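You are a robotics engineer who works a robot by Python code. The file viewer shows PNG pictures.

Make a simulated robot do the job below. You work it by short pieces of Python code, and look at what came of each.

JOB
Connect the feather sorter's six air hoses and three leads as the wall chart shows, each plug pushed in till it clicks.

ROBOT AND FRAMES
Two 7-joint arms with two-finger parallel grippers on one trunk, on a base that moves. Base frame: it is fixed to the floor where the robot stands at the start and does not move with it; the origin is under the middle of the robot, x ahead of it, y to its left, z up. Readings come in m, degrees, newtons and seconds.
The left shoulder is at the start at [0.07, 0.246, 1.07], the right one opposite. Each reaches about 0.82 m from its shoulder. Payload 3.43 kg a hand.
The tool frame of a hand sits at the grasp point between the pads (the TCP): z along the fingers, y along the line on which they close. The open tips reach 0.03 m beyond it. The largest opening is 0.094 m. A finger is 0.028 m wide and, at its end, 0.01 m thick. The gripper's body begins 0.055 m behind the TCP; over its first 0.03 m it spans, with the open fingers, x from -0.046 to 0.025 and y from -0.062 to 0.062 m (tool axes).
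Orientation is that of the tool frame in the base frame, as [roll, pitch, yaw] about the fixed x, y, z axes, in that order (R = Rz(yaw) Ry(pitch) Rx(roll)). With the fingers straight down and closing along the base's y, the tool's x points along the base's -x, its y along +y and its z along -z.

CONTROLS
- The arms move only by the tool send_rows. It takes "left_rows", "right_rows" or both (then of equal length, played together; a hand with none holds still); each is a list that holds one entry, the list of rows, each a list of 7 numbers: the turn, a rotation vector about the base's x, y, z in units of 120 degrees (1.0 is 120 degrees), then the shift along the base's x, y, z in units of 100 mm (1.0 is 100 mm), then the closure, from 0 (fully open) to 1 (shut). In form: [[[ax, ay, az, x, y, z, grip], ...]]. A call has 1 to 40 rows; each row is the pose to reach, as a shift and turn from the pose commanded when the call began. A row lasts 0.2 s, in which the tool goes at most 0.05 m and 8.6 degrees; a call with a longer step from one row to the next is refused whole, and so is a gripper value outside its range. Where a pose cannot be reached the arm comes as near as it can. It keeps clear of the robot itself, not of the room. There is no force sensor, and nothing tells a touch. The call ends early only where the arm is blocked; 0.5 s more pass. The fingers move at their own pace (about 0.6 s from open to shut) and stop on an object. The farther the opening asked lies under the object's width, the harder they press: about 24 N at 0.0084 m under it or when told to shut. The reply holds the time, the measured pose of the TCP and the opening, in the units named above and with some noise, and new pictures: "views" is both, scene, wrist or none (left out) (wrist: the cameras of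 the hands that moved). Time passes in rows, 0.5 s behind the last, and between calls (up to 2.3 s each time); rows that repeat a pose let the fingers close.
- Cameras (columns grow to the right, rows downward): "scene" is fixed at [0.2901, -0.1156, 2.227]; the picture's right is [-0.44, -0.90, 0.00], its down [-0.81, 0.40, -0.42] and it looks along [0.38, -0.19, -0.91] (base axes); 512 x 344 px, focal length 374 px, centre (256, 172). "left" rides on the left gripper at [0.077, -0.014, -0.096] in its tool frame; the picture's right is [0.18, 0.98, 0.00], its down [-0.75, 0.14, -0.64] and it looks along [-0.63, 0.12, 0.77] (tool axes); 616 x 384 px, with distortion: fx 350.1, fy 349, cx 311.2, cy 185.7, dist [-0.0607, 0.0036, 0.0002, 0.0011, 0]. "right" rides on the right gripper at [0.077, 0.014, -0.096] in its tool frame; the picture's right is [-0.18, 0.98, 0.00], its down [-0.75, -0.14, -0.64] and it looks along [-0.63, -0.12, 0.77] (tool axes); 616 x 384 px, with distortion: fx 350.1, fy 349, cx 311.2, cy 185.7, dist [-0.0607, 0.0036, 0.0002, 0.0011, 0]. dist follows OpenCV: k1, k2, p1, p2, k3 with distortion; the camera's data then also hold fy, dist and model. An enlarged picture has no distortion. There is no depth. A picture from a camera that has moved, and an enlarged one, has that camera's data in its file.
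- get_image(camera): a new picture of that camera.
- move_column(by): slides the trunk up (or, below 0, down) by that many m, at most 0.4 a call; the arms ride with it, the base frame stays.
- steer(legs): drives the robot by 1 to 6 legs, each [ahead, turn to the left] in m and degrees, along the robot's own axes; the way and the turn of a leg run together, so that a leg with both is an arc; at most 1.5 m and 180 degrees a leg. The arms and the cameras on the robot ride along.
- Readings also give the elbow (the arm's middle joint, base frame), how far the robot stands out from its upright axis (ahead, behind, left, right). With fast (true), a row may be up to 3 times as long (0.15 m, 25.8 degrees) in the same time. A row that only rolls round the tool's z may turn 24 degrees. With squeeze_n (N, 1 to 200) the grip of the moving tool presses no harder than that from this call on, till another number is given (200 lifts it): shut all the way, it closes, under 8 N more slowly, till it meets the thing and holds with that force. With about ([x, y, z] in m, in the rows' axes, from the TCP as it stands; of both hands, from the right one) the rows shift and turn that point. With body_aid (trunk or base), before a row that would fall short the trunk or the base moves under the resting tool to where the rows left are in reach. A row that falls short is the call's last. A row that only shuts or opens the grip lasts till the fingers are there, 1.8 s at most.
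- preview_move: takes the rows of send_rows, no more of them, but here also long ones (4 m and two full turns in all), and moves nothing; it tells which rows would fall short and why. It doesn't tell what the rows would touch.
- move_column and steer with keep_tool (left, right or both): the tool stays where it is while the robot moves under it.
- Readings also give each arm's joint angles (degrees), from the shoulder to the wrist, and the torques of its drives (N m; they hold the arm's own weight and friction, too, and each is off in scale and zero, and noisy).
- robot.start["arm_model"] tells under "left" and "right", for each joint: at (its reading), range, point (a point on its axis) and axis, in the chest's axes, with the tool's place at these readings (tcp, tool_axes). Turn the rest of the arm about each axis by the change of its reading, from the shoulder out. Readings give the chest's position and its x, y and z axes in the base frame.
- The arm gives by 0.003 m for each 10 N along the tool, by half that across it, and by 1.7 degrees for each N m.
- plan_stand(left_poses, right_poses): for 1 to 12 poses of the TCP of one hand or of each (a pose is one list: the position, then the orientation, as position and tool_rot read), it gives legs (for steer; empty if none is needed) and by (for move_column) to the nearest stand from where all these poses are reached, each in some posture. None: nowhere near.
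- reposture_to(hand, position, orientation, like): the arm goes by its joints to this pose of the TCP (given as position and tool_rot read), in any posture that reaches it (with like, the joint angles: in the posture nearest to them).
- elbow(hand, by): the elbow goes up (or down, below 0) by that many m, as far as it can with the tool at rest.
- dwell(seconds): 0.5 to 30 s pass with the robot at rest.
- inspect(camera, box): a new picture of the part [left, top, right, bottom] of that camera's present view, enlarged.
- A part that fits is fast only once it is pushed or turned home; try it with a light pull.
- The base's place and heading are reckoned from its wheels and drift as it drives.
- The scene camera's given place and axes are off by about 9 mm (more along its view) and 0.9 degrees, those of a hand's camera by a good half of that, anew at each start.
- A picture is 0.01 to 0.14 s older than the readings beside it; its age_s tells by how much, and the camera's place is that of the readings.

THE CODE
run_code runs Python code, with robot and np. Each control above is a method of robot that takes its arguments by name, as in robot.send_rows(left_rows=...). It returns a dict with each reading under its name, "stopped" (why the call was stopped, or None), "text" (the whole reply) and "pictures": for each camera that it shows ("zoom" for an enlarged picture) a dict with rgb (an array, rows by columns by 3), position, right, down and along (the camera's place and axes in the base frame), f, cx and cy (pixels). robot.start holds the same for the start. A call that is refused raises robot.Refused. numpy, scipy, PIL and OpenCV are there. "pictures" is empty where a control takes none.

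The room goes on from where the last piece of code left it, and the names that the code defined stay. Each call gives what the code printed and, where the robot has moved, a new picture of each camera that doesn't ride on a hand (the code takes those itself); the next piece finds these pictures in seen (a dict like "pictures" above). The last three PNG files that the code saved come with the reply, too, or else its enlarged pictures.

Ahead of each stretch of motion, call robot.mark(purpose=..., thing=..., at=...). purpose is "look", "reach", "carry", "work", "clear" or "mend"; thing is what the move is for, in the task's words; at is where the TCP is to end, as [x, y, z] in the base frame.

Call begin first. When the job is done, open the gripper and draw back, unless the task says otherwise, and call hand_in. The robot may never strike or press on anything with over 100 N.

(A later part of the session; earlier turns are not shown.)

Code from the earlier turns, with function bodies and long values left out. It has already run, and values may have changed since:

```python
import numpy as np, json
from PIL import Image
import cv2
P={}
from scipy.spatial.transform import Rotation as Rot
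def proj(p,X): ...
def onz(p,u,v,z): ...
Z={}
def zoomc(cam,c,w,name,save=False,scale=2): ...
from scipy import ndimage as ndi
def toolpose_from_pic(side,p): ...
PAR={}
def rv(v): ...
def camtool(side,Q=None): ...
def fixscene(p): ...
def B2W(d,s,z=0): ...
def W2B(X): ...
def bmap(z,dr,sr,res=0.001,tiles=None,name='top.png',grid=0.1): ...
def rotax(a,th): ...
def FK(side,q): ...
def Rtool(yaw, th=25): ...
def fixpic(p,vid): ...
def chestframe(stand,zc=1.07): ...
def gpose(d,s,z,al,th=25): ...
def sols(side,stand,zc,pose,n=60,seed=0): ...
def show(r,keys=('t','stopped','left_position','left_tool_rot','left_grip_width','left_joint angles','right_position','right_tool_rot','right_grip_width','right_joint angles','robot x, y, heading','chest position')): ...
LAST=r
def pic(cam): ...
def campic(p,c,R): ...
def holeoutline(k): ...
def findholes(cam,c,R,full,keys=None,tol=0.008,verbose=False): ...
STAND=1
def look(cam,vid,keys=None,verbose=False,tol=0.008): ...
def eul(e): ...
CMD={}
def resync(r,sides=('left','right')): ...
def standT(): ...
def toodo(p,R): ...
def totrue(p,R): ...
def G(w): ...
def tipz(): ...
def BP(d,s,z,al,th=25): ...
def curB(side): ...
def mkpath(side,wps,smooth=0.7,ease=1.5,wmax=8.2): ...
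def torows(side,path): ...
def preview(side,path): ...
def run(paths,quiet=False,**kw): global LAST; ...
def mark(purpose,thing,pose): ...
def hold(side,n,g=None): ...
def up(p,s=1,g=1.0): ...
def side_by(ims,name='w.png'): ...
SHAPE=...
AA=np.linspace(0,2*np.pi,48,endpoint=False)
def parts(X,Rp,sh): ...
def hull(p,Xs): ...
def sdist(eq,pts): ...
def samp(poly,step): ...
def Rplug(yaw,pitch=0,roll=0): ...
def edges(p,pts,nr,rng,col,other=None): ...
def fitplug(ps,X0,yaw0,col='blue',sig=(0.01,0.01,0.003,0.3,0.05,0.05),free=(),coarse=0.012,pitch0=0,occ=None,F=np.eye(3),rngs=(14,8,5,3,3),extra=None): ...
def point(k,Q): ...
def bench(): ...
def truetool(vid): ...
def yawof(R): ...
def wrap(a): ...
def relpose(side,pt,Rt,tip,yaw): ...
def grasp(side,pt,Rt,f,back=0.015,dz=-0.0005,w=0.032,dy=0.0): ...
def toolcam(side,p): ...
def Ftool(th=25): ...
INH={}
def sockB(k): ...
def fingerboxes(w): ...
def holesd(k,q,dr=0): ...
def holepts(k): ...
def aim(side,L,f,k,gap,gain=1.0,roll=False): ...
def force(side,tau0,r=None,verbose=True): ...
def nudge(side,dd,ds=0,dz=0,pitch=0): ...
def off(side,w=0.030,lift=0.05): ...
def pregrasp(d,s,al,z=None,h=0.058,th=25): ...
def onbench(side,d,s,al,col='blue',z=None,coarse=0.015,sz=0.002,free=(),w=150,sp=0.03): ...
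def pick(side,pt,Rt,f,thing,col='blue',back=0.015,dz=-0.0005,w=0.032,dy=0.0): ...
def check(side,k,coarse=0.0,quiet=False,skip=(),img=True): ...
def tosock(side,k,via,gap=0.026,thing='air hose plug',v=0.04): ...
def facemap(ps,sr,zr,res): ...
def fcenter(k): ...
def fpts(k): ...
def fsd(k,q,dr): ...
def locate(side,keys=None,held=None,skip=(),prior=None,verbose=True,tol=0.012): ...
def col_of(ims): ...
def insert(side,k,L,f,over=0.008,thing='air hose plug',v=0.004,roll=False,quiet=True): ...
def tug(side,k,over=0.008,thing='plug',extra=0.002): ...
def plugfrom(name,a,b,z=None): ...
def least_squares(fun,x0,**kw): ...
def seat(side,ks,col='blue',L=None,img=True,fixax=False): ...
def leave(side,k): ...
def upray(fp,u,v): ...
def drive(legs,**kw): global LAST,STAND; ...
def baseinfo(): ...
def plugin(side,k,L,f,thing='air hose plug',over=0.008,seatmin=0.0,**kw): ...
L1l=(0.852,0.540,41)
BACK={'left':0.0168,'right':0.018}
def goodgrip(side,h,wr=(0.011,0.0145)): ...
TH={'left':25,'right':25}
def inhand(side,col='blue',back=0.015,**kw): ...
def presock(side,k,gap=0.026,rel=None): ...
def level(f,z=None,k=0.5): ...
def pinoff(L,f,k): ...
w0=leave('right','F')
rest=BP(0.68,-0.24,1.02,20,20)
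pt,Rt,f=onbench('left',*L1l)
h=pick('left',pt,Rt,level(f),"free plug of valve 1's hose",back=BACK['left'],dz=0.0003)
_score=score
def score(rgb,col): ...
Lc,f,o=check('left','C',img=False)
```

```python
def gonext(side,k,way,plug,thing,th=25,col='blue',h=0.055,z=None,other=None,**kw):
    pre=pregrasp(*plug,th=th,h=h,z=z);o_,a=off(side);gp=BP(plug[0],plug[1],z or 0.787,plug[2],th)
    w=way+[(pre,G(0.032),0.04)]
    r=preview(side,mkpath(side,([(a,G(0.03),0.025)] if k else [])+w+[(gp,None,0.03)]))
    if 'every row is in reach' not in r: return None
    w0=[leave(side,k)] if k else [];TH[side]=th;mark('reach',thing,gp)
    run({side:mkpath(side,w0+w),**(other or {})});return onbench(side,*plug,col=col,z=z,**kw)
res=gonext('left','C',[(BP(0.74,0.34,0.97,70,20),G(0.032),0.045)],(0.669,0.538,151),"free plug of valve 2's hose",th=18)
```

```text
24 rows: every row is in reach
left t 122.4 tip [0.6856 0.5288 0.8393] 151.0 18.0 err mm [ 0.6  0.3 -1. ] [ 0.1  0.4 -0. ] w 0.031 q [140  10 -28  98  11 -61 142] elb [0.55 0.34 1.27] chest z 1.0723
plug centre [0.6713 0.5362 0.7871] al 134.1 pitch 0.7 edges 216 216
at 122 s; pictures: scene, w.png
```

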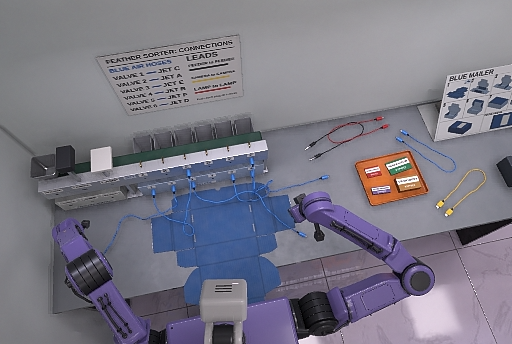

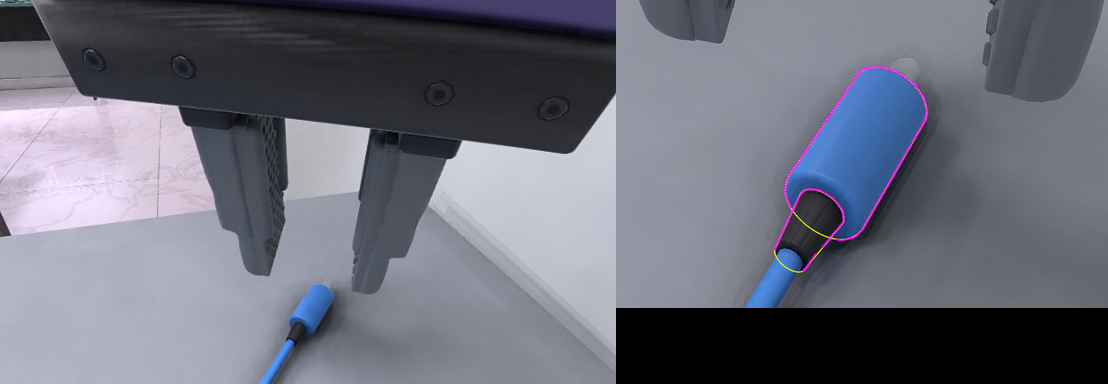

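```python
def goodgrip(side,h,wr=(0.011,0.0145)):
    th=np.radians(TH[side]);need=0.0155*np.cos(th)+0.0013*np.sin(th)+0.0006
    ok=h['rel'][0]>need and h['rel'][0]<0.022 and abs(h['rel'][2])<0.003 and wr[0]<LAST[side+'_grip_width']<wr[1] and abs(h['pitch'])<0.09
    if not ok: print('GRIP NOT GOOD')
    return ok
pt,Rt,f=res
h=pick('left',pt,Rt,level(f),"free plug of valve 2's hose",back=0.0172,dz=-0.0003)
if goodgrip('left',h):
    Lc,f,o=tosock('left','A',[(BP(0.68,0.524,0.83,130,18),None,0.025),(BP(0.74,0.40,0.91,62,18),None,0.045),(BP(0.83,0.28,0.945,4,18),None,0.04)])
```

```text
left t 124.4 tip [0.6744 0.5329 0.7868] 134.0 18.0 err mm [-0.6  0.2  0.1] [0.  0.3 0.1] w 0.0127 q [136  12 -26 103  -1 -45 128] elb [0.56 0.35 1.26] chest z 1.0727
in hand: front mm [16.38  0.23 -0.45] yaw,pitch [-0.03 -0.01] edges 89 89
left t 129.2 tip [0.8962 0.261  0.9454] 0.0 18.0 err mm [ 0.1 -0.3 -1.8] [-0.1 -0.   0. ] w 0.0126 q [142  22  25  89 -30 -57  45] elb [0.54 0.37 1.27] chest z 1.0723
in hand: front mm [16.22  0.09 -0.08] yaw,pitch [0.05 0.58] edges 89 89
marks A:29/29 B:48/48 Fl:48/48(+0.01) Ll:47/48(+0.05) Lu:47/48(+0.06) #1:46/46 #2:54/54 #3:54/54 #B:25/25 #Fl:90/90 #Lu:43/43 | shift mm [-0.8 -0.5 -0.4] deg [ 0.05 -0.04  0.06]
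front - socket mm [-26.21  -2.14   0.1 ]  pin tip [-16.71  -2.12   0.21] yaw,pitch [0.14 0.65]
at 129 s; pictures: scene, w.png
```

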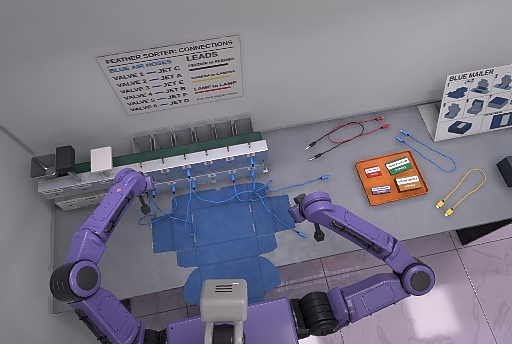

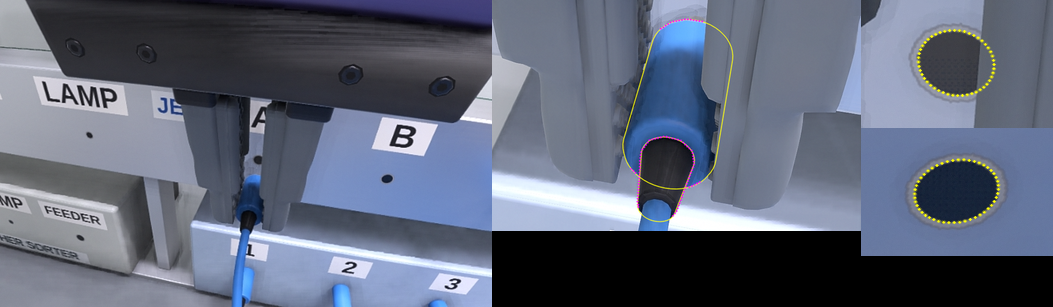

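```python
plugin('left','A',Lc,f,over=0.0085)
bmap(0.787,(0.5,1.16),(-1.25,-0.35),0.0008,grid=0.05)
```

```text
left t 131.3 tip [0.9309 0.2632 0.9453] -0.1 18.2 err mm [-8.7 -0.4  0.5] [ 0.5  0.9 -0.3] w 0.0128 q [136  20  27  79 -26 -62  42] elb [0.56 0.36 1.25] chest z 1.0731
push N (d,s,z) [17.4  1.6  2.9] res [-0.49  1.13 -0.1  -0.53  0.1  -0.01 -0.1 ]
front - socket mm [ 0.2  -0.07  0.62] (axis-corrected depth) pin tip [ 9.16 -0.1   0.58] yaw,pitch [-0.2  -0.21]
tips from face mm 15.6
pull N 5.9 front - socket mm [ 0.2  -0.08  0.66] (axis-corrected depth) pin tip [ 9.1  -0.13  0.74] yaw,pitch [-0.28  0.5 ]
HOLDS
at 132 s; pictures: scene, w.png, top.png
```

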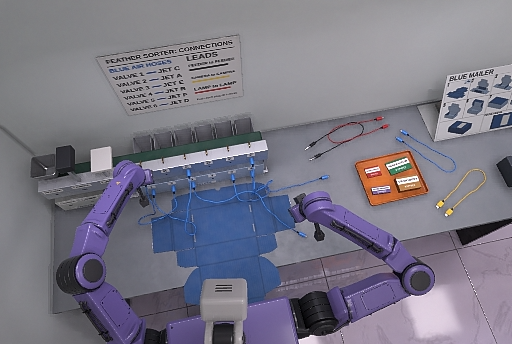

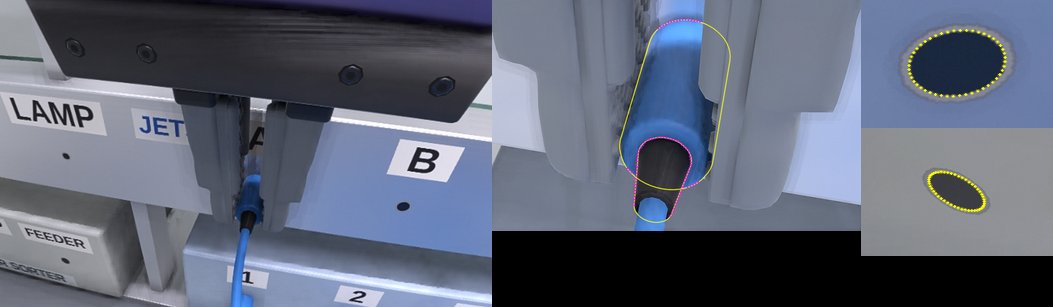

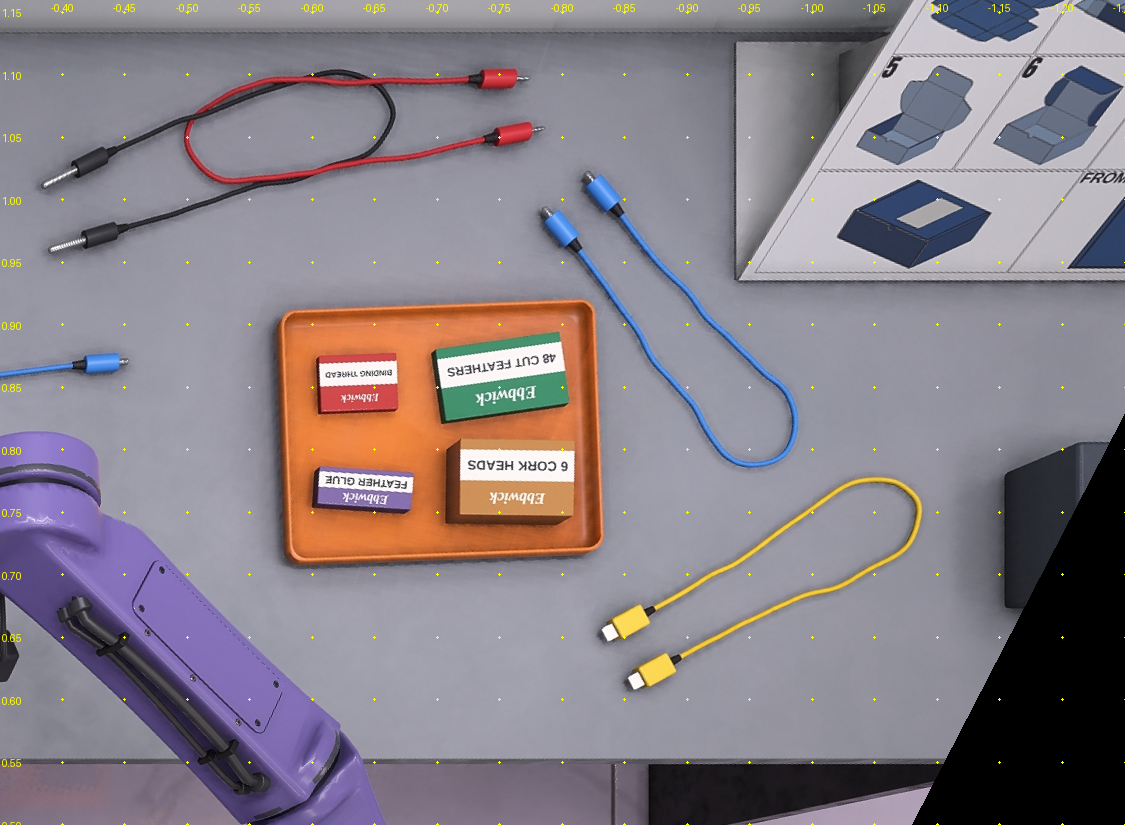

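```python
def curstand():
    c,A=totrue(np.array(LAST['chest position']),np.array(LAST['chest axes']).T);b=W2B(c);return b[0],b[1],np.degrees(np.arctan2(A[1,0],A[0,0])-PAR['phi'][0])
def VB(st,d,s,z,al,th=25):
    "a bench pose as it would lie to the robot from stand st, mapped to where the robot is now"
    d0,s0,h0=curstand();a=np.radians(h0-st[2]);x,y=d-st[0],s-st[1]
    return BP(d0+x*np.cos(a)-y*np.sin(a),s0+x*np.sin(a)+y*np.cos(a),z,al+h0-st[2],th)
SB=(0.32,-0.80,0);o_,a=off('left')
print(curstand())
for nm,als in(('cw',(-80,-160,-243)),('ccw',(40,80,117))):
    wl=[(a,G(0.03),0.025),(VB(SB,0.74,-0.62,1.05,als[0],20),G(0.04),0.045),(VB(SB,0.70,-0.78,0.95,als[1],22),None,0.045),(VB(SB,0.635,-0.90,0.84,als[2]),None,0.045),(VB(SB,0.624,-0.877,0.787,als[2]),None,0.045),
        (VB(SB,0.66,-0.86,1.0,als[1],30),None,0.045),(VB(SB,0.70,-0.80,1.25,als[0],45),None,0.045),(VB(SB,0.75,-0.70,1.45,0,65),None,0.045)]
    print(nm);preview('left',mkpath('left',wl))
wr=[(VB(SB,0.956,-0.814,0.84,37),None,0.045),(VB(SB,0.975,-0.80,0.787,37),None,0.045),(VB(SB,0.90,-0.88,1.05,30,35),None,0.045),(VB(SB,0.83,-0.96,1.45,10,65),None,0.045)]
preview('right',mkpath('right',wr))
side_by([Image.new('RGB',(8,8))])
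```

```text
(np.float64(0.28192943331871434), np.float64(0.027744473290000512), np.float64(0.4276234449206367))
cw
40 rows: left hand would fall short: row 16, 17, 18, 19, 20, 21, 22, 23, 24, 25, 26 (row 16: the arm would meet the robot's body; short by 0.009 m and 85.0 degrees; another posture of the arm reaches the last pose; with body_aid the robot looks for a place from which the rows are in reach)
ccw
36 rows: left hand would fall short: row 14, 15, 16, 17, 18, 19, 20, 21, 22, 23, 24, 25 (row 14: the arm would meet the robot's body; short by 0.005 m and 1.0 degrees; another posture of the arm reaches the last pose; with body_aid the robot looks for a place from which the rows are in reach)
27 rows: every row is in reach
at 132 s; pictures: scene, w.png
```

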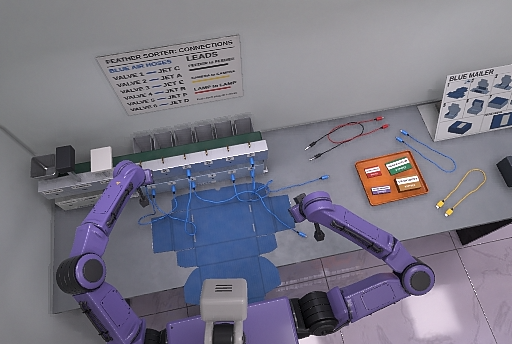

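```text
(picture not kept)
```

```python
S1=(0.22,-0.52,-85);S2=(0.35,-0.56,20)
trav=VB(S1,0.60,-0.86,1.03,-85-75,22)
wl=[(a,G(0.03),0.025),(trav,G(0.04),0.045),(VB(S1,0.635,-0.90,0.84,-243),None,0.045),(VB(S1,0.624,-0.877,0.787,-243),None,0.045),
    (VB(S1,0.64,-0.92,1.0,-200,30),None,0.045),(VB(S1,0.63,-0.96,1.25,-140,45),None,0.045),(VB(S1,0.60,-0.98,1.45,-85,65),None,0.045)]
preview('left',mkpath('left',wl))
wr=[(VB(S2,0.956,-0.814,0.84,37),None,0.045),(VB(S2,0.975,-0.80,0.787,37),None,0.045),(VB(S2,0.95,-0.83,1.05,30,35),None,0.045),(VB(S2,0.93,-0.80,1.45,20,65),None,0.045)]
preview('right',mkpath('right',wr))
print(W2B(trav[0]))
a_=zoomc('scene',proj(fixscene(P['scene']),B2W(0.64,-0.87,0.787)),86,'ys');side_by([Image.fromarray(a_['rgb']).crop((170,90,350,260)).resize((720,680),Image.LANCZOS)])
```

```text
40 rows: every row is in reach
24 rows: every row is in reach
[0.6494 0.3852 1.0564]
at 132 s; pictures: scene, w.png
```

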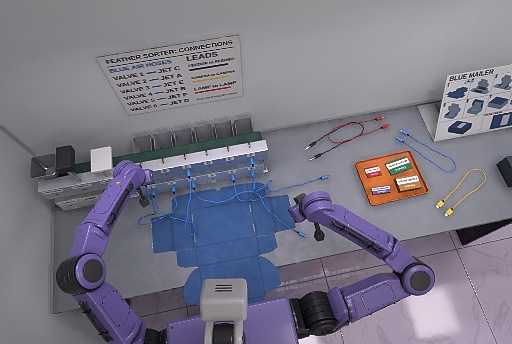

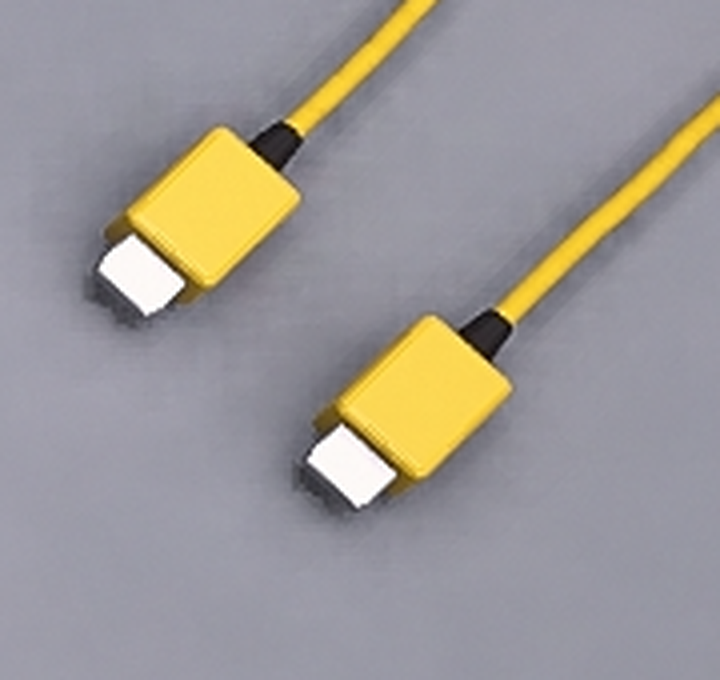

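```python
w0=leave('left','A');trav=BP(0.66,0.37,1.04,-70,22)
mark('reach','yellow camera lead',BP(0.624,-0.877,0.787,117))
run({'left':mkpath('left',[w0,(trav,G(0.04),0.045)])})
r=drive([[-0.10,-90],[0.61,0]])
side_by([up(pic('left')),up(pic('right'))])
```

```text
left t 136.3 tip [0.66 0.37 1.04] -70.0 22.0 err mm [-0.6  0.2  1.3] [-0.1 -0.4  0.1] w 0.0396 q [ 158   93   54  118  -17 -126    9] elb [0.37 0.56 1.08] chest z 1.0722
base [ 0.207 -0.511  1.071] heading -90.4 stands out [0.426, 0.272, 0.601, 0.601]
left [ 0.5438 -0.897   1.0412] -160.9 21.9 [-1.9 -0.4  0.4]
right [-0.0664 -0.9079  1.0204] -70.9 20.1 [-3.3 -1.  -0.9]
at 144 s; pictures: scene, w.png
```

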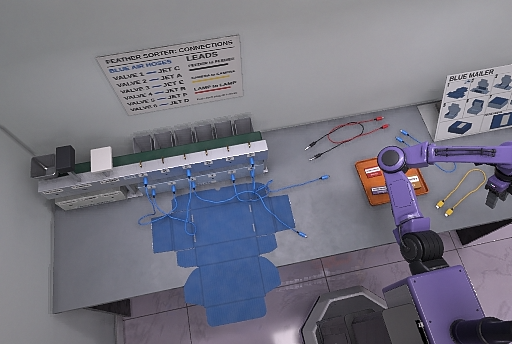

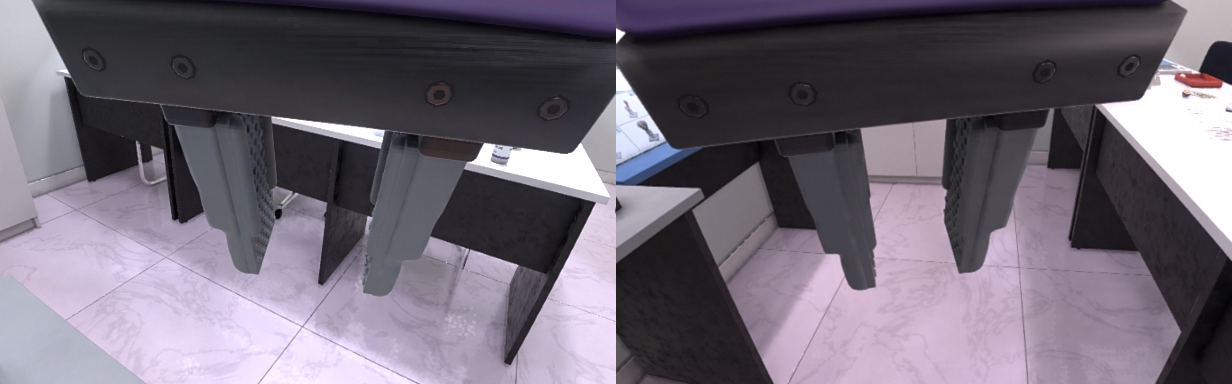

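```python
SHAPE['yellow']=dict(w=0.0105,h=0.0055,f=0.0015,L=0.026,pin=0.009,r1=0.00395,r2=0.00264,Lr=0.008,pr=0.0075)
a0=PAR['phi'][0]+np.radians(117);fy=fitplug([fixscene(Z['ys'])],B2W(0.618,-0.865,0.7855),a0,'yellow',sig=(0.01,0.01,0.0002,0.3,0.001,0.001),free=('w','L','h','Lr'),coarse=0.008,rngs=(4,4,4))
print(W2B(fy['X']),np.degrees(fy['yaw']-PAR['phi'][0]),fy['sh']);SHAPE['yellow'].update({k:float(fy['sh'][k]) for k in('w','L','h','Lr')})
res=gonext('left',None,[(BP(0.60,-0.91,0.93,-205,24),G(0.04),0.045)],(0.624,-0.877,-243),'yellow camera lead',col='yellow',h=0.07,z=0.7855,coarse=0.022,w=200)
```

```text
[ 0.6187 -0.8653  0.7855] 118.99480136875754 {'w': np.float64(0.00858847494328143), 'h': np.float64(0.0036024252724754287), 'f': 0.0015, 'L': np.float64(0.02438760935804742), 'pin': 0.009, 'r1': 0.00395, 'r2': 0.00264, 'Lr': np.float64(0.008094259389237746), 'pr': 0.0075}
14 rows: every row is in reach
left t 147.0 tip [ 0.6383 -0.9051  0.8489] 117.0 25.0 err mm [-2.1  1.  -0.2] [-0.   0.4 -0.4] w 0.0317 q [ 130   78   40   96  -25 -121  -98] elb [ 0.73 -0.66  1.11] chest z 1.0708
plug centre [ 0.638  -0.8681  0.7937] al -242.9 pitch 1.9 edges 158 157
at 147 s; pictures: scene, w.png
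```

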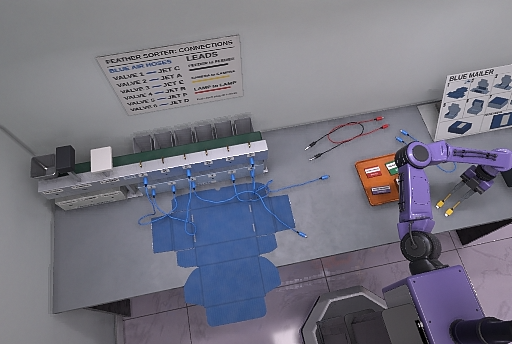

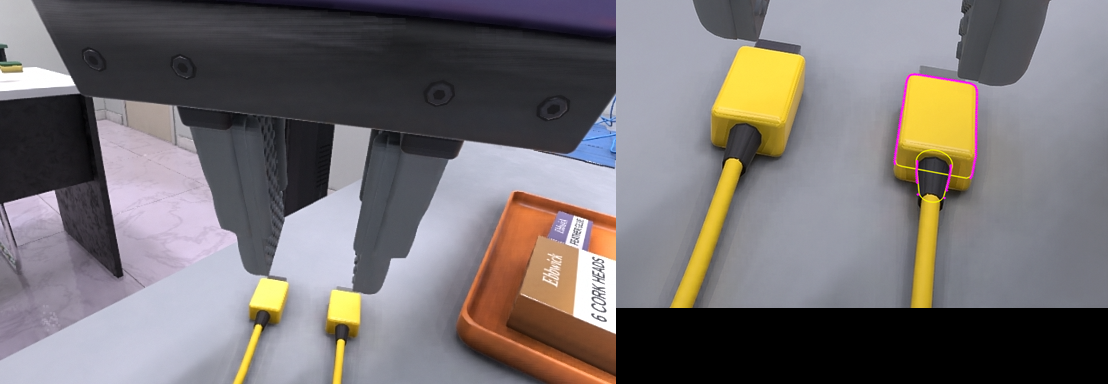

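```python
pt,Rt,f=res;ct,Rc=camtool('left');c,R=pt+Rt@ct,Rt@Rc;full=campic(pic('left'),c,R)
SHAPE['yellow'].update(w=0.010,h=0.0055,L=0.026,Lr=0.010,f=0.0015)
def uppt(fp,u,v,z): return onz(fp,615-u,383-v,z)
FY=[]
for uv in[(344,313),(269,301)]:
    Xc=uppt(full,*uv,0.7855);a0=PAR['phi'][0]+np.radians(117);u=np.array([np.cos(a0),np.sin(a0),0]);z=campic(zoomc('left',proj(full,Xc-u*0.002),120,'tmp'),c,R)
    f=fitplug([z],Xc+u*0.013,a0,'yellow',sig=(0.01,0.01,0.003,0.1,0.01,0.01),free=('w','h','L','Lr','r1','r2'),coarse=0.004,rngs=(30,20,14,8,5,3,3),extra=lambda X,R,s:np.array([(X[2]-s['h']-bench())/0.0002]))
    print(W2B(f['X']-f['R'][:,0]*f['sh']['L']/2),np.degrees(f['yaw']-PAR['phi'][0]),{k:round(float(v)*1e3,2) for k,v in f['sh'].items()},f['n'],f['inl']);FY.append(f)
e=[W2B(uppt(full,*uv,bench())) for uv in[(5,381),(236,246),(358,182)]];print(e)
side_by([up(f['ims'][0],1,0.9) for f in FY])
```

```text
[ 0.6352 -0.8619  0.7857] 117.10269731348173 {'w': 9.02, 'h': 5.75, 'f': 1.5, 'L': 26.17, 'pin': 9.0, 'r1': 3.89, 'r2': 2.66, 'Lr': 10.41, 'pr': 7.5} 240 226
[ 0.596  -0.8822  0.7858] 117.15102097316873 {'w': 8.91, 'h': 5.85, 'f': 1.5, 'L': 25.83, 'pin': 9.0, 'r1': 3.88, 'r2': 2.99, 'Lr': 10.13, 'pr': 7.5} 234 232
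[array([ 0.5404, -1.0001,  0.78  ]), array([ 0.534 , -0.8495,  0.78  ]), array([ 0.5372, -0.6616,  0.78  ])]
at 147 s; pictures: w.png
```

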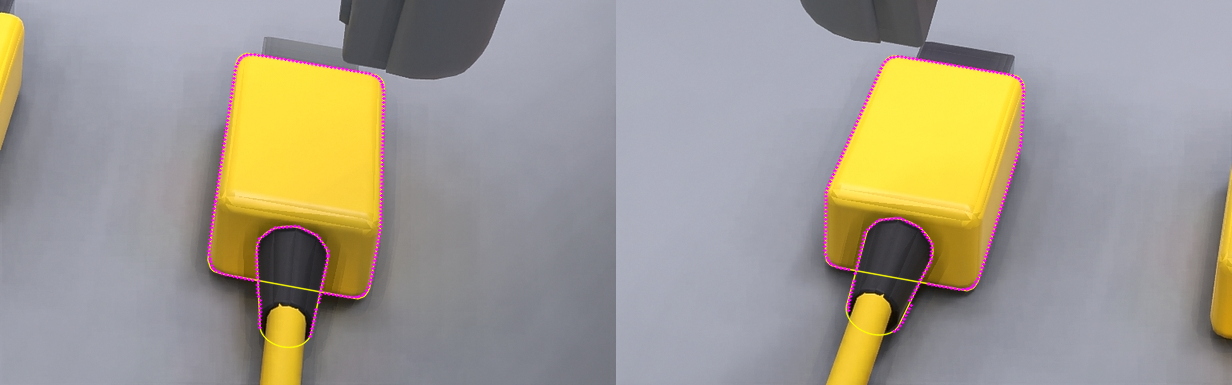

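```python
def fib(n):
    i=np.arange(n)+0.5;ph=np.arccos(1-2*i/n);t=np.pi*(1+5**0.5)*i;return np.vstack([np.stack([np.cos(t)*np.sin(ph),np.sin(t)*np.sin(ph),np.cos(ph)],1),np.eye(3),-np.eye(3)])
_a=np.radians([0,22.5,45,67.5,90]);OCT=np.unique(np.round([[np.cos(e)*np.cos(a),np.cos(e)*np.sin(a),np.sin(e)] for e in _a for a in _a],9),axis=0)
def parts(X,Rp,sh):
    a,l,u=Rp.T;cir=np.cos(AA)[:,None]*l+np.sin(AA)[:,None]*u;L=sh['L']
    if 'r' in sh:
        r=sh['r'];body=np.vstack([X+a*x+cir*q for x,q in[(0,r-0.0002),(-0.0003,r),(-L+0.0012,r),(-L+0.00035,r-0.00035),(-L,r-0.0012)]])
    else:
        f=sh['f'];hs=np.array([L/2,sh['w'],sh['h']])-f
        body=X-a*L/2+np.vstack([(hs+OCT*f)*[i,j,k] for i in(-1,1) for j in(-1,1) for k in(-1,1)])@Rp.T
    return body,np.vstack([X-a*L+cir*sh['r1'],X-a*(L+sh['Lr'])+cir*sh['r2']])
SHAPE['yellow'].update(w=0.009,h=0.0058,L=0.026,Lr=0.010,r1=0.00395,r2=0.00264,pin=0.012)
for i,f in enumerate(FY):
    z=dict(f['ims'][0]);z=campic(zoomc('left',proj(full,f['X']-f['R'][:,0]*0.016),120,'tmp'),c,R)
    f=fitplug([z],f['X'],f['yaw'],'yellow',sig=(0.01,0.01,0.003,0.1,0.005,0.005),free=('w','h','L','f'),coarse=0,rngs=(8,5,3,3))
    print(W2B(f['X']-f['R'][:,0]*f['sh']['L']/2),{k:round(float(v)*1e3,2) for k,v in f['sh'].items()},f['n'],f['inl'])
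    FY[i]=fitplug([z],f['X'],f['yaw'],'yellow',sig=(0.01,0.01,0.003,0.1,0.005,0.005),free=('h','L','f'),coarse=0,rngs=(8,5,3,3));f=FY[i]
    print(W2B(f['X']-f['R'][:,0]*f['sh']['L']/2),{k:round(float(v)*1e3,2) for k,v in f['sh'].items()},f['n'],f['inl'])
SHAPE['yellow'].update({k:float(np.mean([f['sh'][k] for f in FY])) for k in('h','L','f')})
h=pick('left',pt,Rt,level(FY[0],z=bench()+0.0058),'yellow camera lead',col='yellow',back=0.017,dz=0.0021,w=0.032)
```

```text
[ 0.6351 -0.8616  0.7856] {'w': 9.07, 'h': 5.94, 'f': 2.14, 'L': 26.47, 'pin': 12.0, 'r1': 3.95, 'r2': 2.64, 'Lr': 10.0, 'pr': 7.5} 235 235
[ 0.6356 -0.8627  0.7866] {'w': 9.0, 'h': 5.88, 'f': 2.12, 'L': 26.31, 'pin': 12.0, 'r1': 3.95, 'r2': 2.64, 'Lr': 10.0, 'pr': 7.5} 234 234
[ 0.5967 -0.883   0.7867] {'w': 8.98, 'h': 5.97, 'f': 2.13, 'L': 26.06, 'pin': 12.0, 'r1': 3.95, 'r2': 2.64, 'Lr': 10.0, 'pr': 7.5} 230 230
[ 0.5965 -0.8828  0.7864] {'w': 9.0, 'h': 6.0, 'f': 2.17, 'L': 26.13, 'pin': 12.0, 'r1': 3.95, 'r2': 2.64, 'Lr': 10.0, 'pr': 7.5} 233 233
left t 149.1 tip [ 0.6381 -0.8674  0.7885] 117.3 25.0 err mm [-1.3  1.7  0.9] [-0.   0.3 -0.2] w 0.017 q [ 127   86   37  102  -36 -114 -102] elb [ 0.74 -0.63  1.08] chest z 1.0708
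in hand: front mm [17.16  0.05 -2.05] yaw,pitch [ 0.05 -0.01] edges 106 106
at 149 s; pictures: scene, w.png
```

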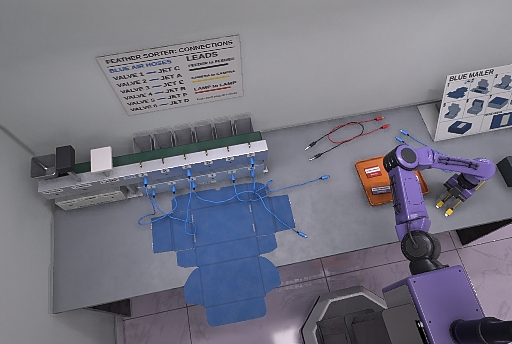

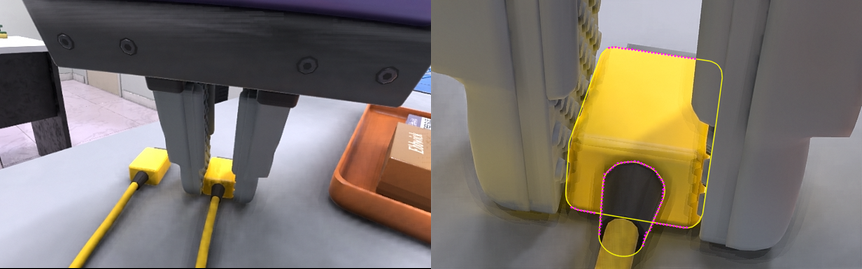

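```python
SHAPE['yellow'].update(w=0.009,h=0.006,L=0.026,f=0.002)
def reanchor(m,shift,dyaw=0):
    "m: bench place as reckoned; shift: true minus reckoned there (d,s[,z])"
    Rs,t=standT();dR=rotax([0,0,1],np.radians(dyaw));M=B2W(m[0],m[1],0.8);R2_=dR@Rs;t2=dR@(t-M)+M+B2W(*shift);o=np.array([0.8,0,0.8])
    PAR[f'st_{STAND}']=np.r_[t2-o+R2_@o,Rot.from_matrix(R2_).as_rotvec()];baseinfo()
reanchor((0.62,-0.87),(0.022,0.006),0.8)
def REL(x,y,z,al,th):
    d0,s0,h0=curstand();a=np.radians(h0);return BP(d0+x*np.cos(a)-y*np.sin(a),s0+x*np.sin(a)+y*np.cos(a),z,al+h0,th)
hi=REL(0.42,0.27,1.46,0,60)
path=mkpath('left',[(BP(0.665,-0.875,0.84,-240,25),None,0.025),(BP(0.66,-0.92,1.08,-170,35),None,0.04),(BP(0.63,-0.94,1.40,-100,55),None,0.035),(hi,None,0.022)],ease=2.5)
r=preview('left',path)
if 'every row is in reach' in r:
    mark('carry','yellow camera lead',hi);run({'left':path});side_by([up(pic('left'))])
```

```text
base [ 0.224 -0.51   1.071] heading -89.6 stands out [0.497, 0.272, 0.594, 0.601]
30 rows: every row is in reach
left t 155.5 tip [ 0.4969 -0.9275  1.46  ] -89.6 60.0 err mm [-0.4  1.9  1. ] [-0.3 -0.3 -0.4] w 0.017 q [ 158   44   96   78  -41 -129   80] elb [ 0.63 -0.67  1.28] chest z 1.0704
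at 156 s; pictures: scene, w.png
```

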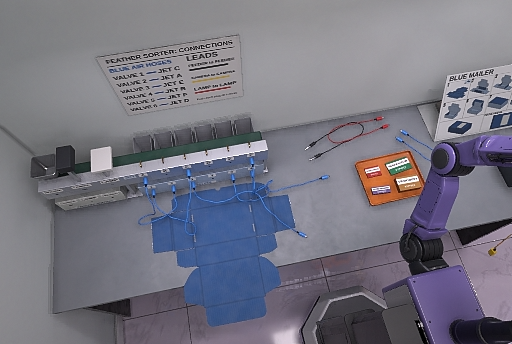

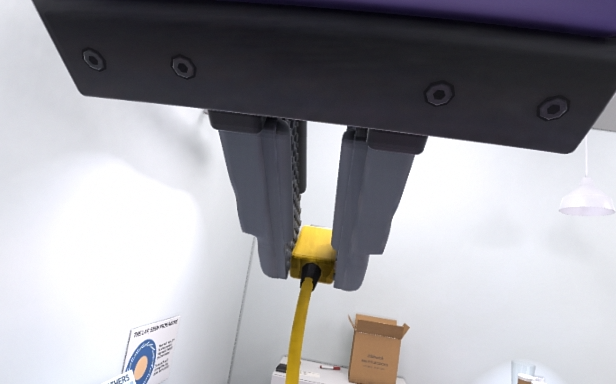

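```python
ps=fixscene(P['scene'])
print([W2B(onz(ps,492,252,z)).round(3) for z in(0.85,0.9,0.95)])
mark('reach','sixth air hose plug',BP(0.975,-0.80,0.787,37))
r=drive([[0.12,105]])
side_by([up(pic('right'))])
```

```text
[array([ 0.436, -0.927,  0.85 ]), array([ 0.432, -0.894,  0.9  ]), array([ 0.427, -0.861,  0.95 ])]
base [ 0.306 -0.574  1.071] heading 17.9 stands out [0.427, 0.272, 0.496, 0.601]
left [ 0.623  -0.1871  1.4593] 17.9 59.9 [-1.  -1.3  0.1]
right [ 0.7698 -0.7084  1.0205] 37.4 20.0 [ 1.2 -3.2 -0.1]
at 161 s; pictures: scene, w.png
```

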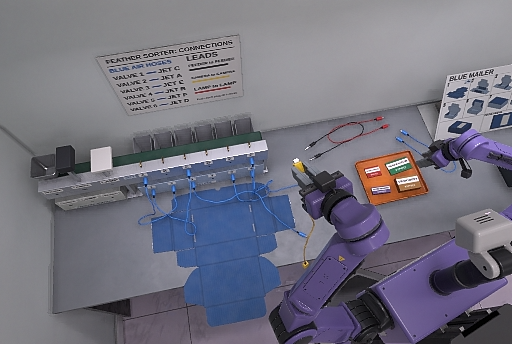

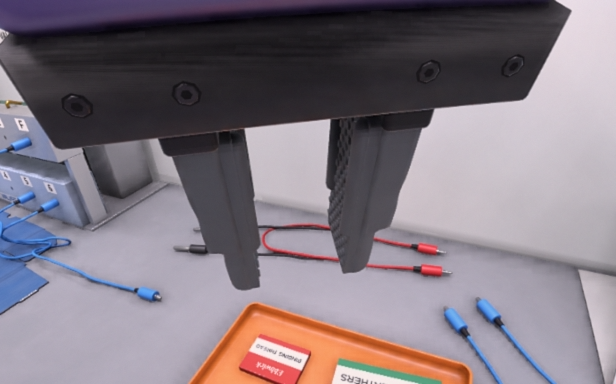

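```python
def nowcam(side):
    p=pic(side);pr,Rr=totrue(*toolpose_from_pic(side,p));ct,Rc=camtool(side);return campic(p,pr+Rr@ct,Rr@Rc)
def regbench(side,pairs,z=0.787):
    fp=nowcam(side);A=np.array([W2B(uppt(fp,*uv,z))[:2] for uv,_ in pairs]);B=np.array([b for _,b in pairs]);a,b=A.mean(0),B.mean(0);Hm=(A-a).T@(B-b)
    th=np.arctan2(Hm[0,1]-Hm[1,0],Hm[0,0]+Hm[1,1]);Rm=np.array([[np.cos(th),-np.sin(th)],[np.sin(th),np.cos(th)]]);print('shift',b-a,'turn',np.degrees(th).round(2),'res',(((A-a)@Rm.T+b-B)*1e3).round(0).tolist())
    reanchor(a,tuple(b-a),np.degrees(th))
regbench('right',[((455,320),(0.978,-0.797)),((488,310),(1.005,-0.831)),((432,270),(1.053,-0.762)),((428,249),(1.097,-0.749)),((146,294),(0.869,-0.432)),((197,249),(0.972,-0.43))])
a_=zoomc('scene',(298,165),86,'tmp');b_=zoomc('scene',(306,262),86,'tmp')
side_by([Image.fromarray(q['rgb']).crop((186,110,326,240)).resize((560,520),Image.LANCZOS) for q in(a_,b_)])
```

```text
shift [-0.0009 -0.0157] turn -1.61 res [[-0.0, -2.0], [2.0, -2.0], [0.0, 0.0], [-0.0, -1.0], [-0.0, 3.0], [-1.0, 1.0]]
base [ 0.308 -0.57   1.071] heading 16.3 stands out [0.427, 0.272, 0.496, 0.601]
at 164 s; pictures: w.png
```

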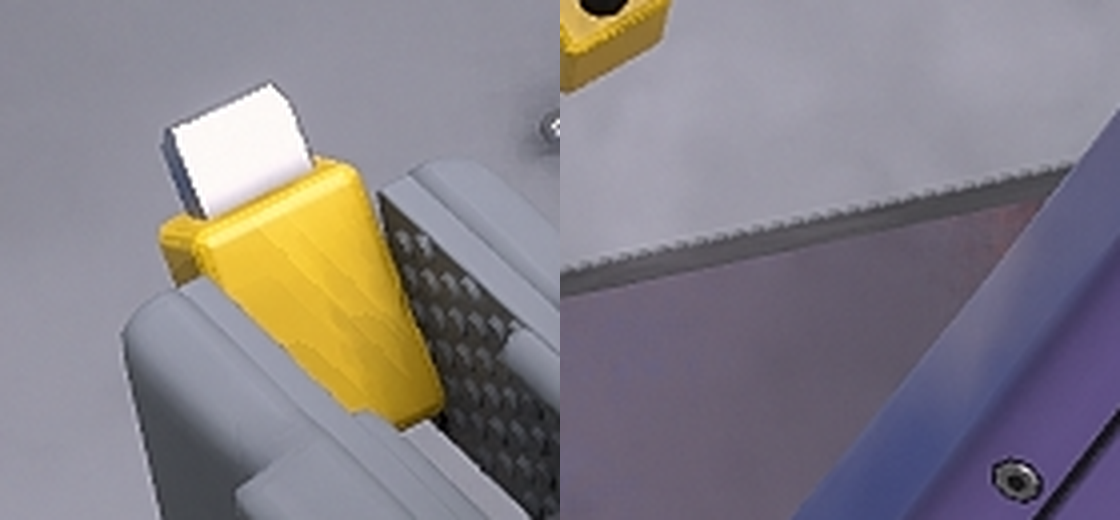

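```python
res=gonext('right',None,[(BP(0.91,-0.81,0.92,37,24),G(0.032),0.045)],(0.978,-0.797,37),'sixth air hose plug')
```

```text
11 rows: every row is in reach
right t 169.1 tip [ 0.9578 -0.8122  0.8368] 37.0 25.0 err mm [ 2.1 -3.6 -1.6] [ 0.3  0.  -0.1] w 0.0321 q [132  76  36  99 -65 -59  12] elb [ 0.58 -1.03  1.11] chest z 1.0705
plug centre [ 0.9766 -0.7964  0.7879] al 40.2 pitch 1.2 edges 206 206
at 169 s; pictures: scene, w.png
```

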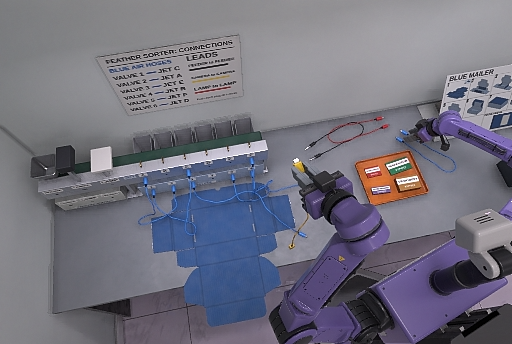

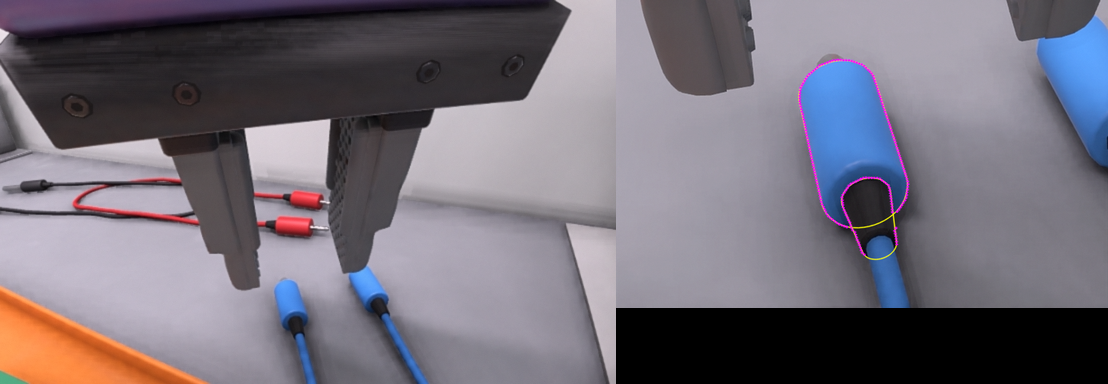

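```python
pt,Rt,f=res
zz=[zoomc('right',(615-u,383-v),130,'tmp') for u,v in[(100,195),(190,195)]];side_by([up(q) for q in zz],'w1.png')
h=pick('right',pt,Rt,level(f),'sixth air hose plug',back=BACK['right'],dz=0.0005)
if goodgrip('right',h):
    hi=REL(0.43,-0.26,1.46,0,60)
    path=mkpath('right',[(BP(0.965,-0.81,0.84,40,25),None,0.025),(BP(0.93,-0.85,1.1,30,38),None,0.04),(BP(0.93,-0.85,1.39,20,56),None,0.033),(hi,None,0.022)],ease=2.5)
    r=preview('right',path)
    if 'every row is in reach' in r:
        mark('carry','sixth air hose',hi);run({'right':path})
```

```text
right t 171.0 tip [ 0.9709 -0.7977  0.7875] 40.4 25.0 err mm [ 3.7 -3.3 -0.4] [ 0.2  0.1 -0. ] w 0.0128 q [122  69  37  94 -62 -49   4] elb [ 0.61 -1.01  1.11] chest z 1.0674
in hand: front mm [17.17 -0.17 -0.28] yaw,pitch [-0.13  0.62] edges 83 83
30 rows: every row is in reach
right t 177.5 tip [ 0.794  -0.6998  1.46  ] 16.3 60.0 err mm [ 2.  -2.4 -1.2] [0.4 0.3 0.5] w 0.0126 q [ 158   43   94   77  -42 -126   78] elb [ 0.56 -0.94  1.28] chest z 1.0715
at 178 s; pictures: scene, w1.png, w.png
```

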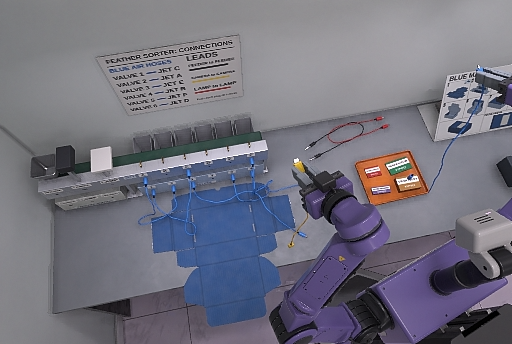

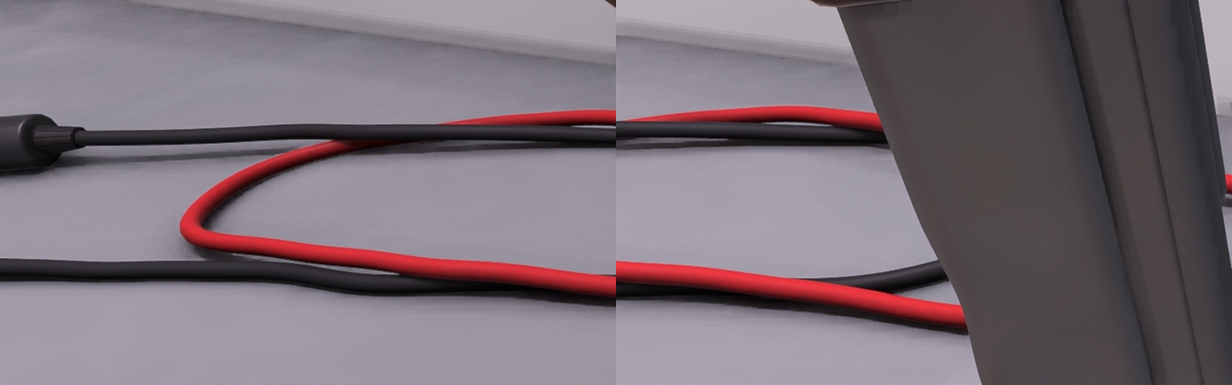

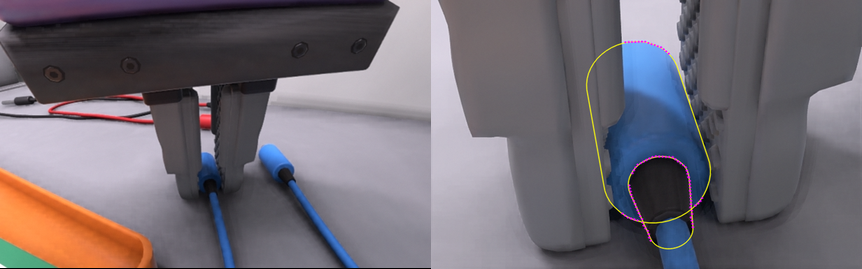

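```python
a_=zoomc('scene',(415,175),100,'tmp');b_=zoomc('scene',(302,215),110,'tmp');side_by([Image.fromarray(q['rgb']) for q in(a_,b_)])
```

```text
at 180 s; pictures: w.png
```

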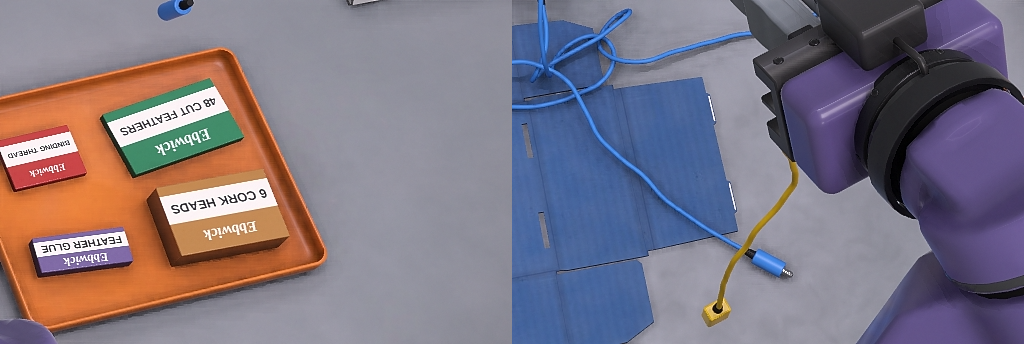

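```python
mark('carry','sixth air hose and camera lead to the sorter',BP(0.75,-0.12,1.46,5,60))
r=drive([[-0.15,73.7],[0.705,0],[0.115,-85]])
```

```text
base [0.274 0.089 1.07 ] heading 4.4 stands out [0.439, 0.272, 0.497, 0.491]
left [0.6723 0.392  1.4588] 4.4 60.0 [-2.8 -0.8  1.7]
right [ 0.723  -0.1371  1.4594] 4.4 60.0 [-0.1 -2.7 -0.5]
at 199 s; pictures: scene
```

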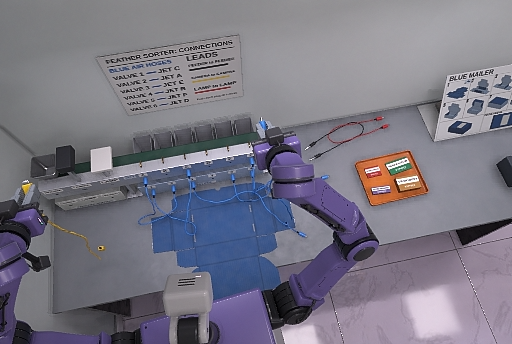

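```python
def regscene():
    A=[];B=[];ims=[]
    for side in('left','right'):
        h=INH[side];p,R=totrue(*CMD[side][:2]);X=p+R@h['X'];Rp=R@h['R'];ps=fixscene(P['scene'])
        z=fixscene(zoomc('scene',proj(ps,X),86,'tmp'));sc=score(z['rgb'],h['col']);sc=cv2.morphologyEx((sc>0.5).astype(np.uint8),cv2.MORPH_OPEN,np.ones((17,17),np.uint8))
        lab,n=ndi.label(sc);Xc=X-Rp[:,0]*0.011+Rp[:,2]*0.003;q=proj(z,Xc);cs=[(ndi.center_of_mass(lab==i+1)[::-1],(lab==i+1).sum()) for i in range(n)]
        cs=[c for c in cs if 700<c[1]<6000];c=min(cs,key=lambda c:np.hypot(*(np.array(c[0])-q)))[0]
        A.append(W2B(Xc)[:2]);B.append(W2B(onz(z,*c,Xc[2]))[:2]);im=z['rgb'].copy();cv2.circle(im,(int(c[0]),int(c[1])),3,(255,0,0),-1);cv2.circle(im,(int(q[0]),int(q[1])),3,(0,255,0),-1);ims.append(Image.fromarray(im))
    A,B=np.array(A),np.array(B);da,db=A[0]-A[1],B[0]-B[1];th=np.degrees(np.arctan2(db[1],db[0])-np.arctan2(da[1],da[0]))
    print('shift',(B-A).round(4).tolist(),'turn',round(th,2));side_by(ims);return A.mean(0),tuple((B-A).mean(0)),th
rg=regscene()
bmap(0.785,(0.55,0.96),(-0.35,0.68),0.0009,grid=0.05)
```

```text
shift [[0.0341, 0.0039], [0.0354, -0.0021]] turn 0.08
at 204 s; pictures: w.png, top.png
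```

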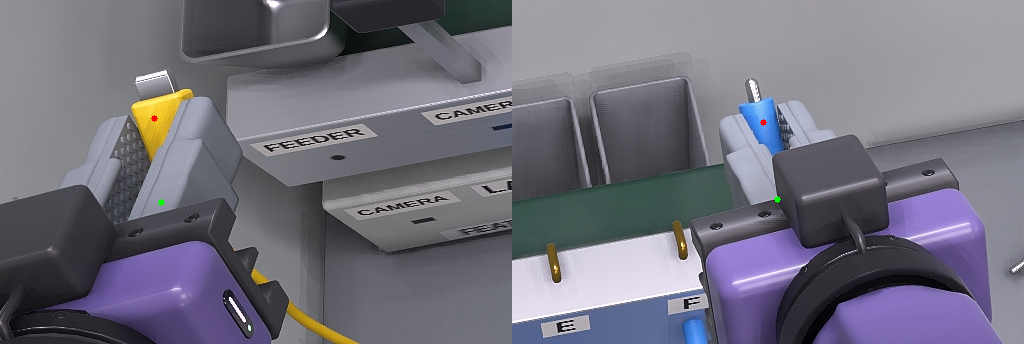

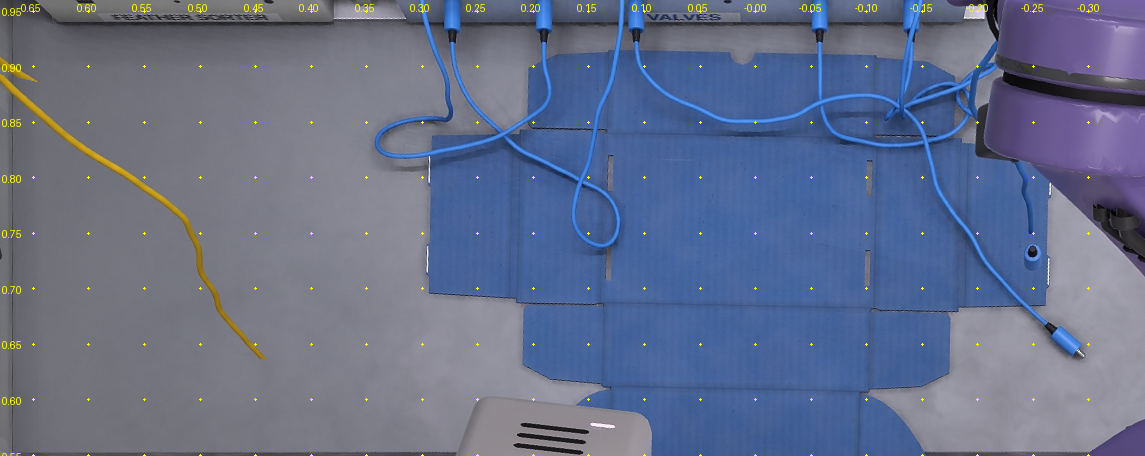

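```python
reanchor(rg[0],(0.031,0.001),0)
ims=[]
for i in range(8):
    r=robot.inspect(camera='scene',box=[60,170,340,300]);ims.append(r['pictures']['zoom']['rgb'].astype(np.float32))
med=np.median(ims,0);d=np.abs(np.array(ims)-med).sum(-1);j=d.argmax(0);o=np.take_along_axis(np.array(ims),j[None,...,None],0)[0]
Image.fromarray(np.where(d.max(0)[...,None]>45,o,med).astype(np.uint8)).resize((1024,476)).save('w.png')
```

```text
base [0.305 0.09  1.07 ] heading 4.4 stands out [0.439, 0.272, 0.497, 0.491]
at 208 s; pictures: w.png
```

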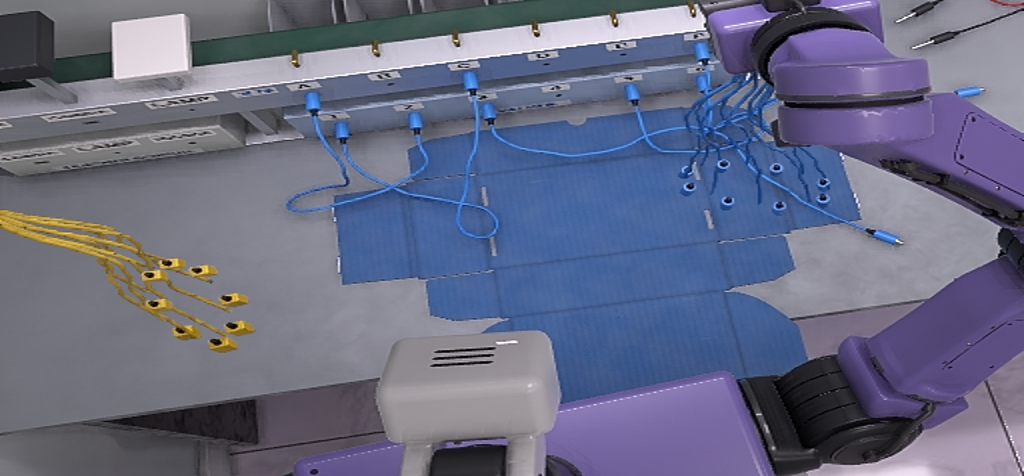

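```python
way=[(BP(0.76,0.04,1.39,0,52),None,0.028),(BP(0.755,0.04,1.32,0,47),None,0.022),(BP(0.72,-0.08,1.19,0,38),None,0.03),(BP(0.755,-0.13,1.10,0,32),None,0.03),(BP(0.82,-0.08,1.0,0,26),None,0.03),(BP(0.845,0.01,0.90,0,25),None,0.035),(BP(0.855,0.026,0.84,0,25),None,0.03)]
r=preview('right',mkpath('right',way+[(presock('right','4',0.03),None,0.02)]))
if 'every row is in reach' in r:
    Lc,f,o=tosock('right','4',way,gap=0.030,thing='sixth air hose plug',v=0.025)
```

```text
34 rows: every row is in reach
right t 217.7 tip [0.8914 0.026  0.8303] 0.0 25.0 err mm [-0.6 -4.2 -0.5] [ 0.5  0.1 -0.2] w 0.0126 q [105  33  66 101 -85 -76 100] elb [ 0.6  -0.27  1.12] chest z 1.0712
in hand: front mm [16.85 -0.12  0.09] yaw,pitch [0.11 0.97] edges 81 81
marks 4:13/13 #3:29/29 #5:21/21 #6:27/27 | shift mm [ 0.3  2.8 -0.6] deg [-0.06 -0.03  0.01]
front - socket mm [-29.91   0.39   0.38]  pin tip [-20.41   0.36   0.52] yaw,pitch [-0.18  0.85]
at 220 s; pictures: scene, w.png
```

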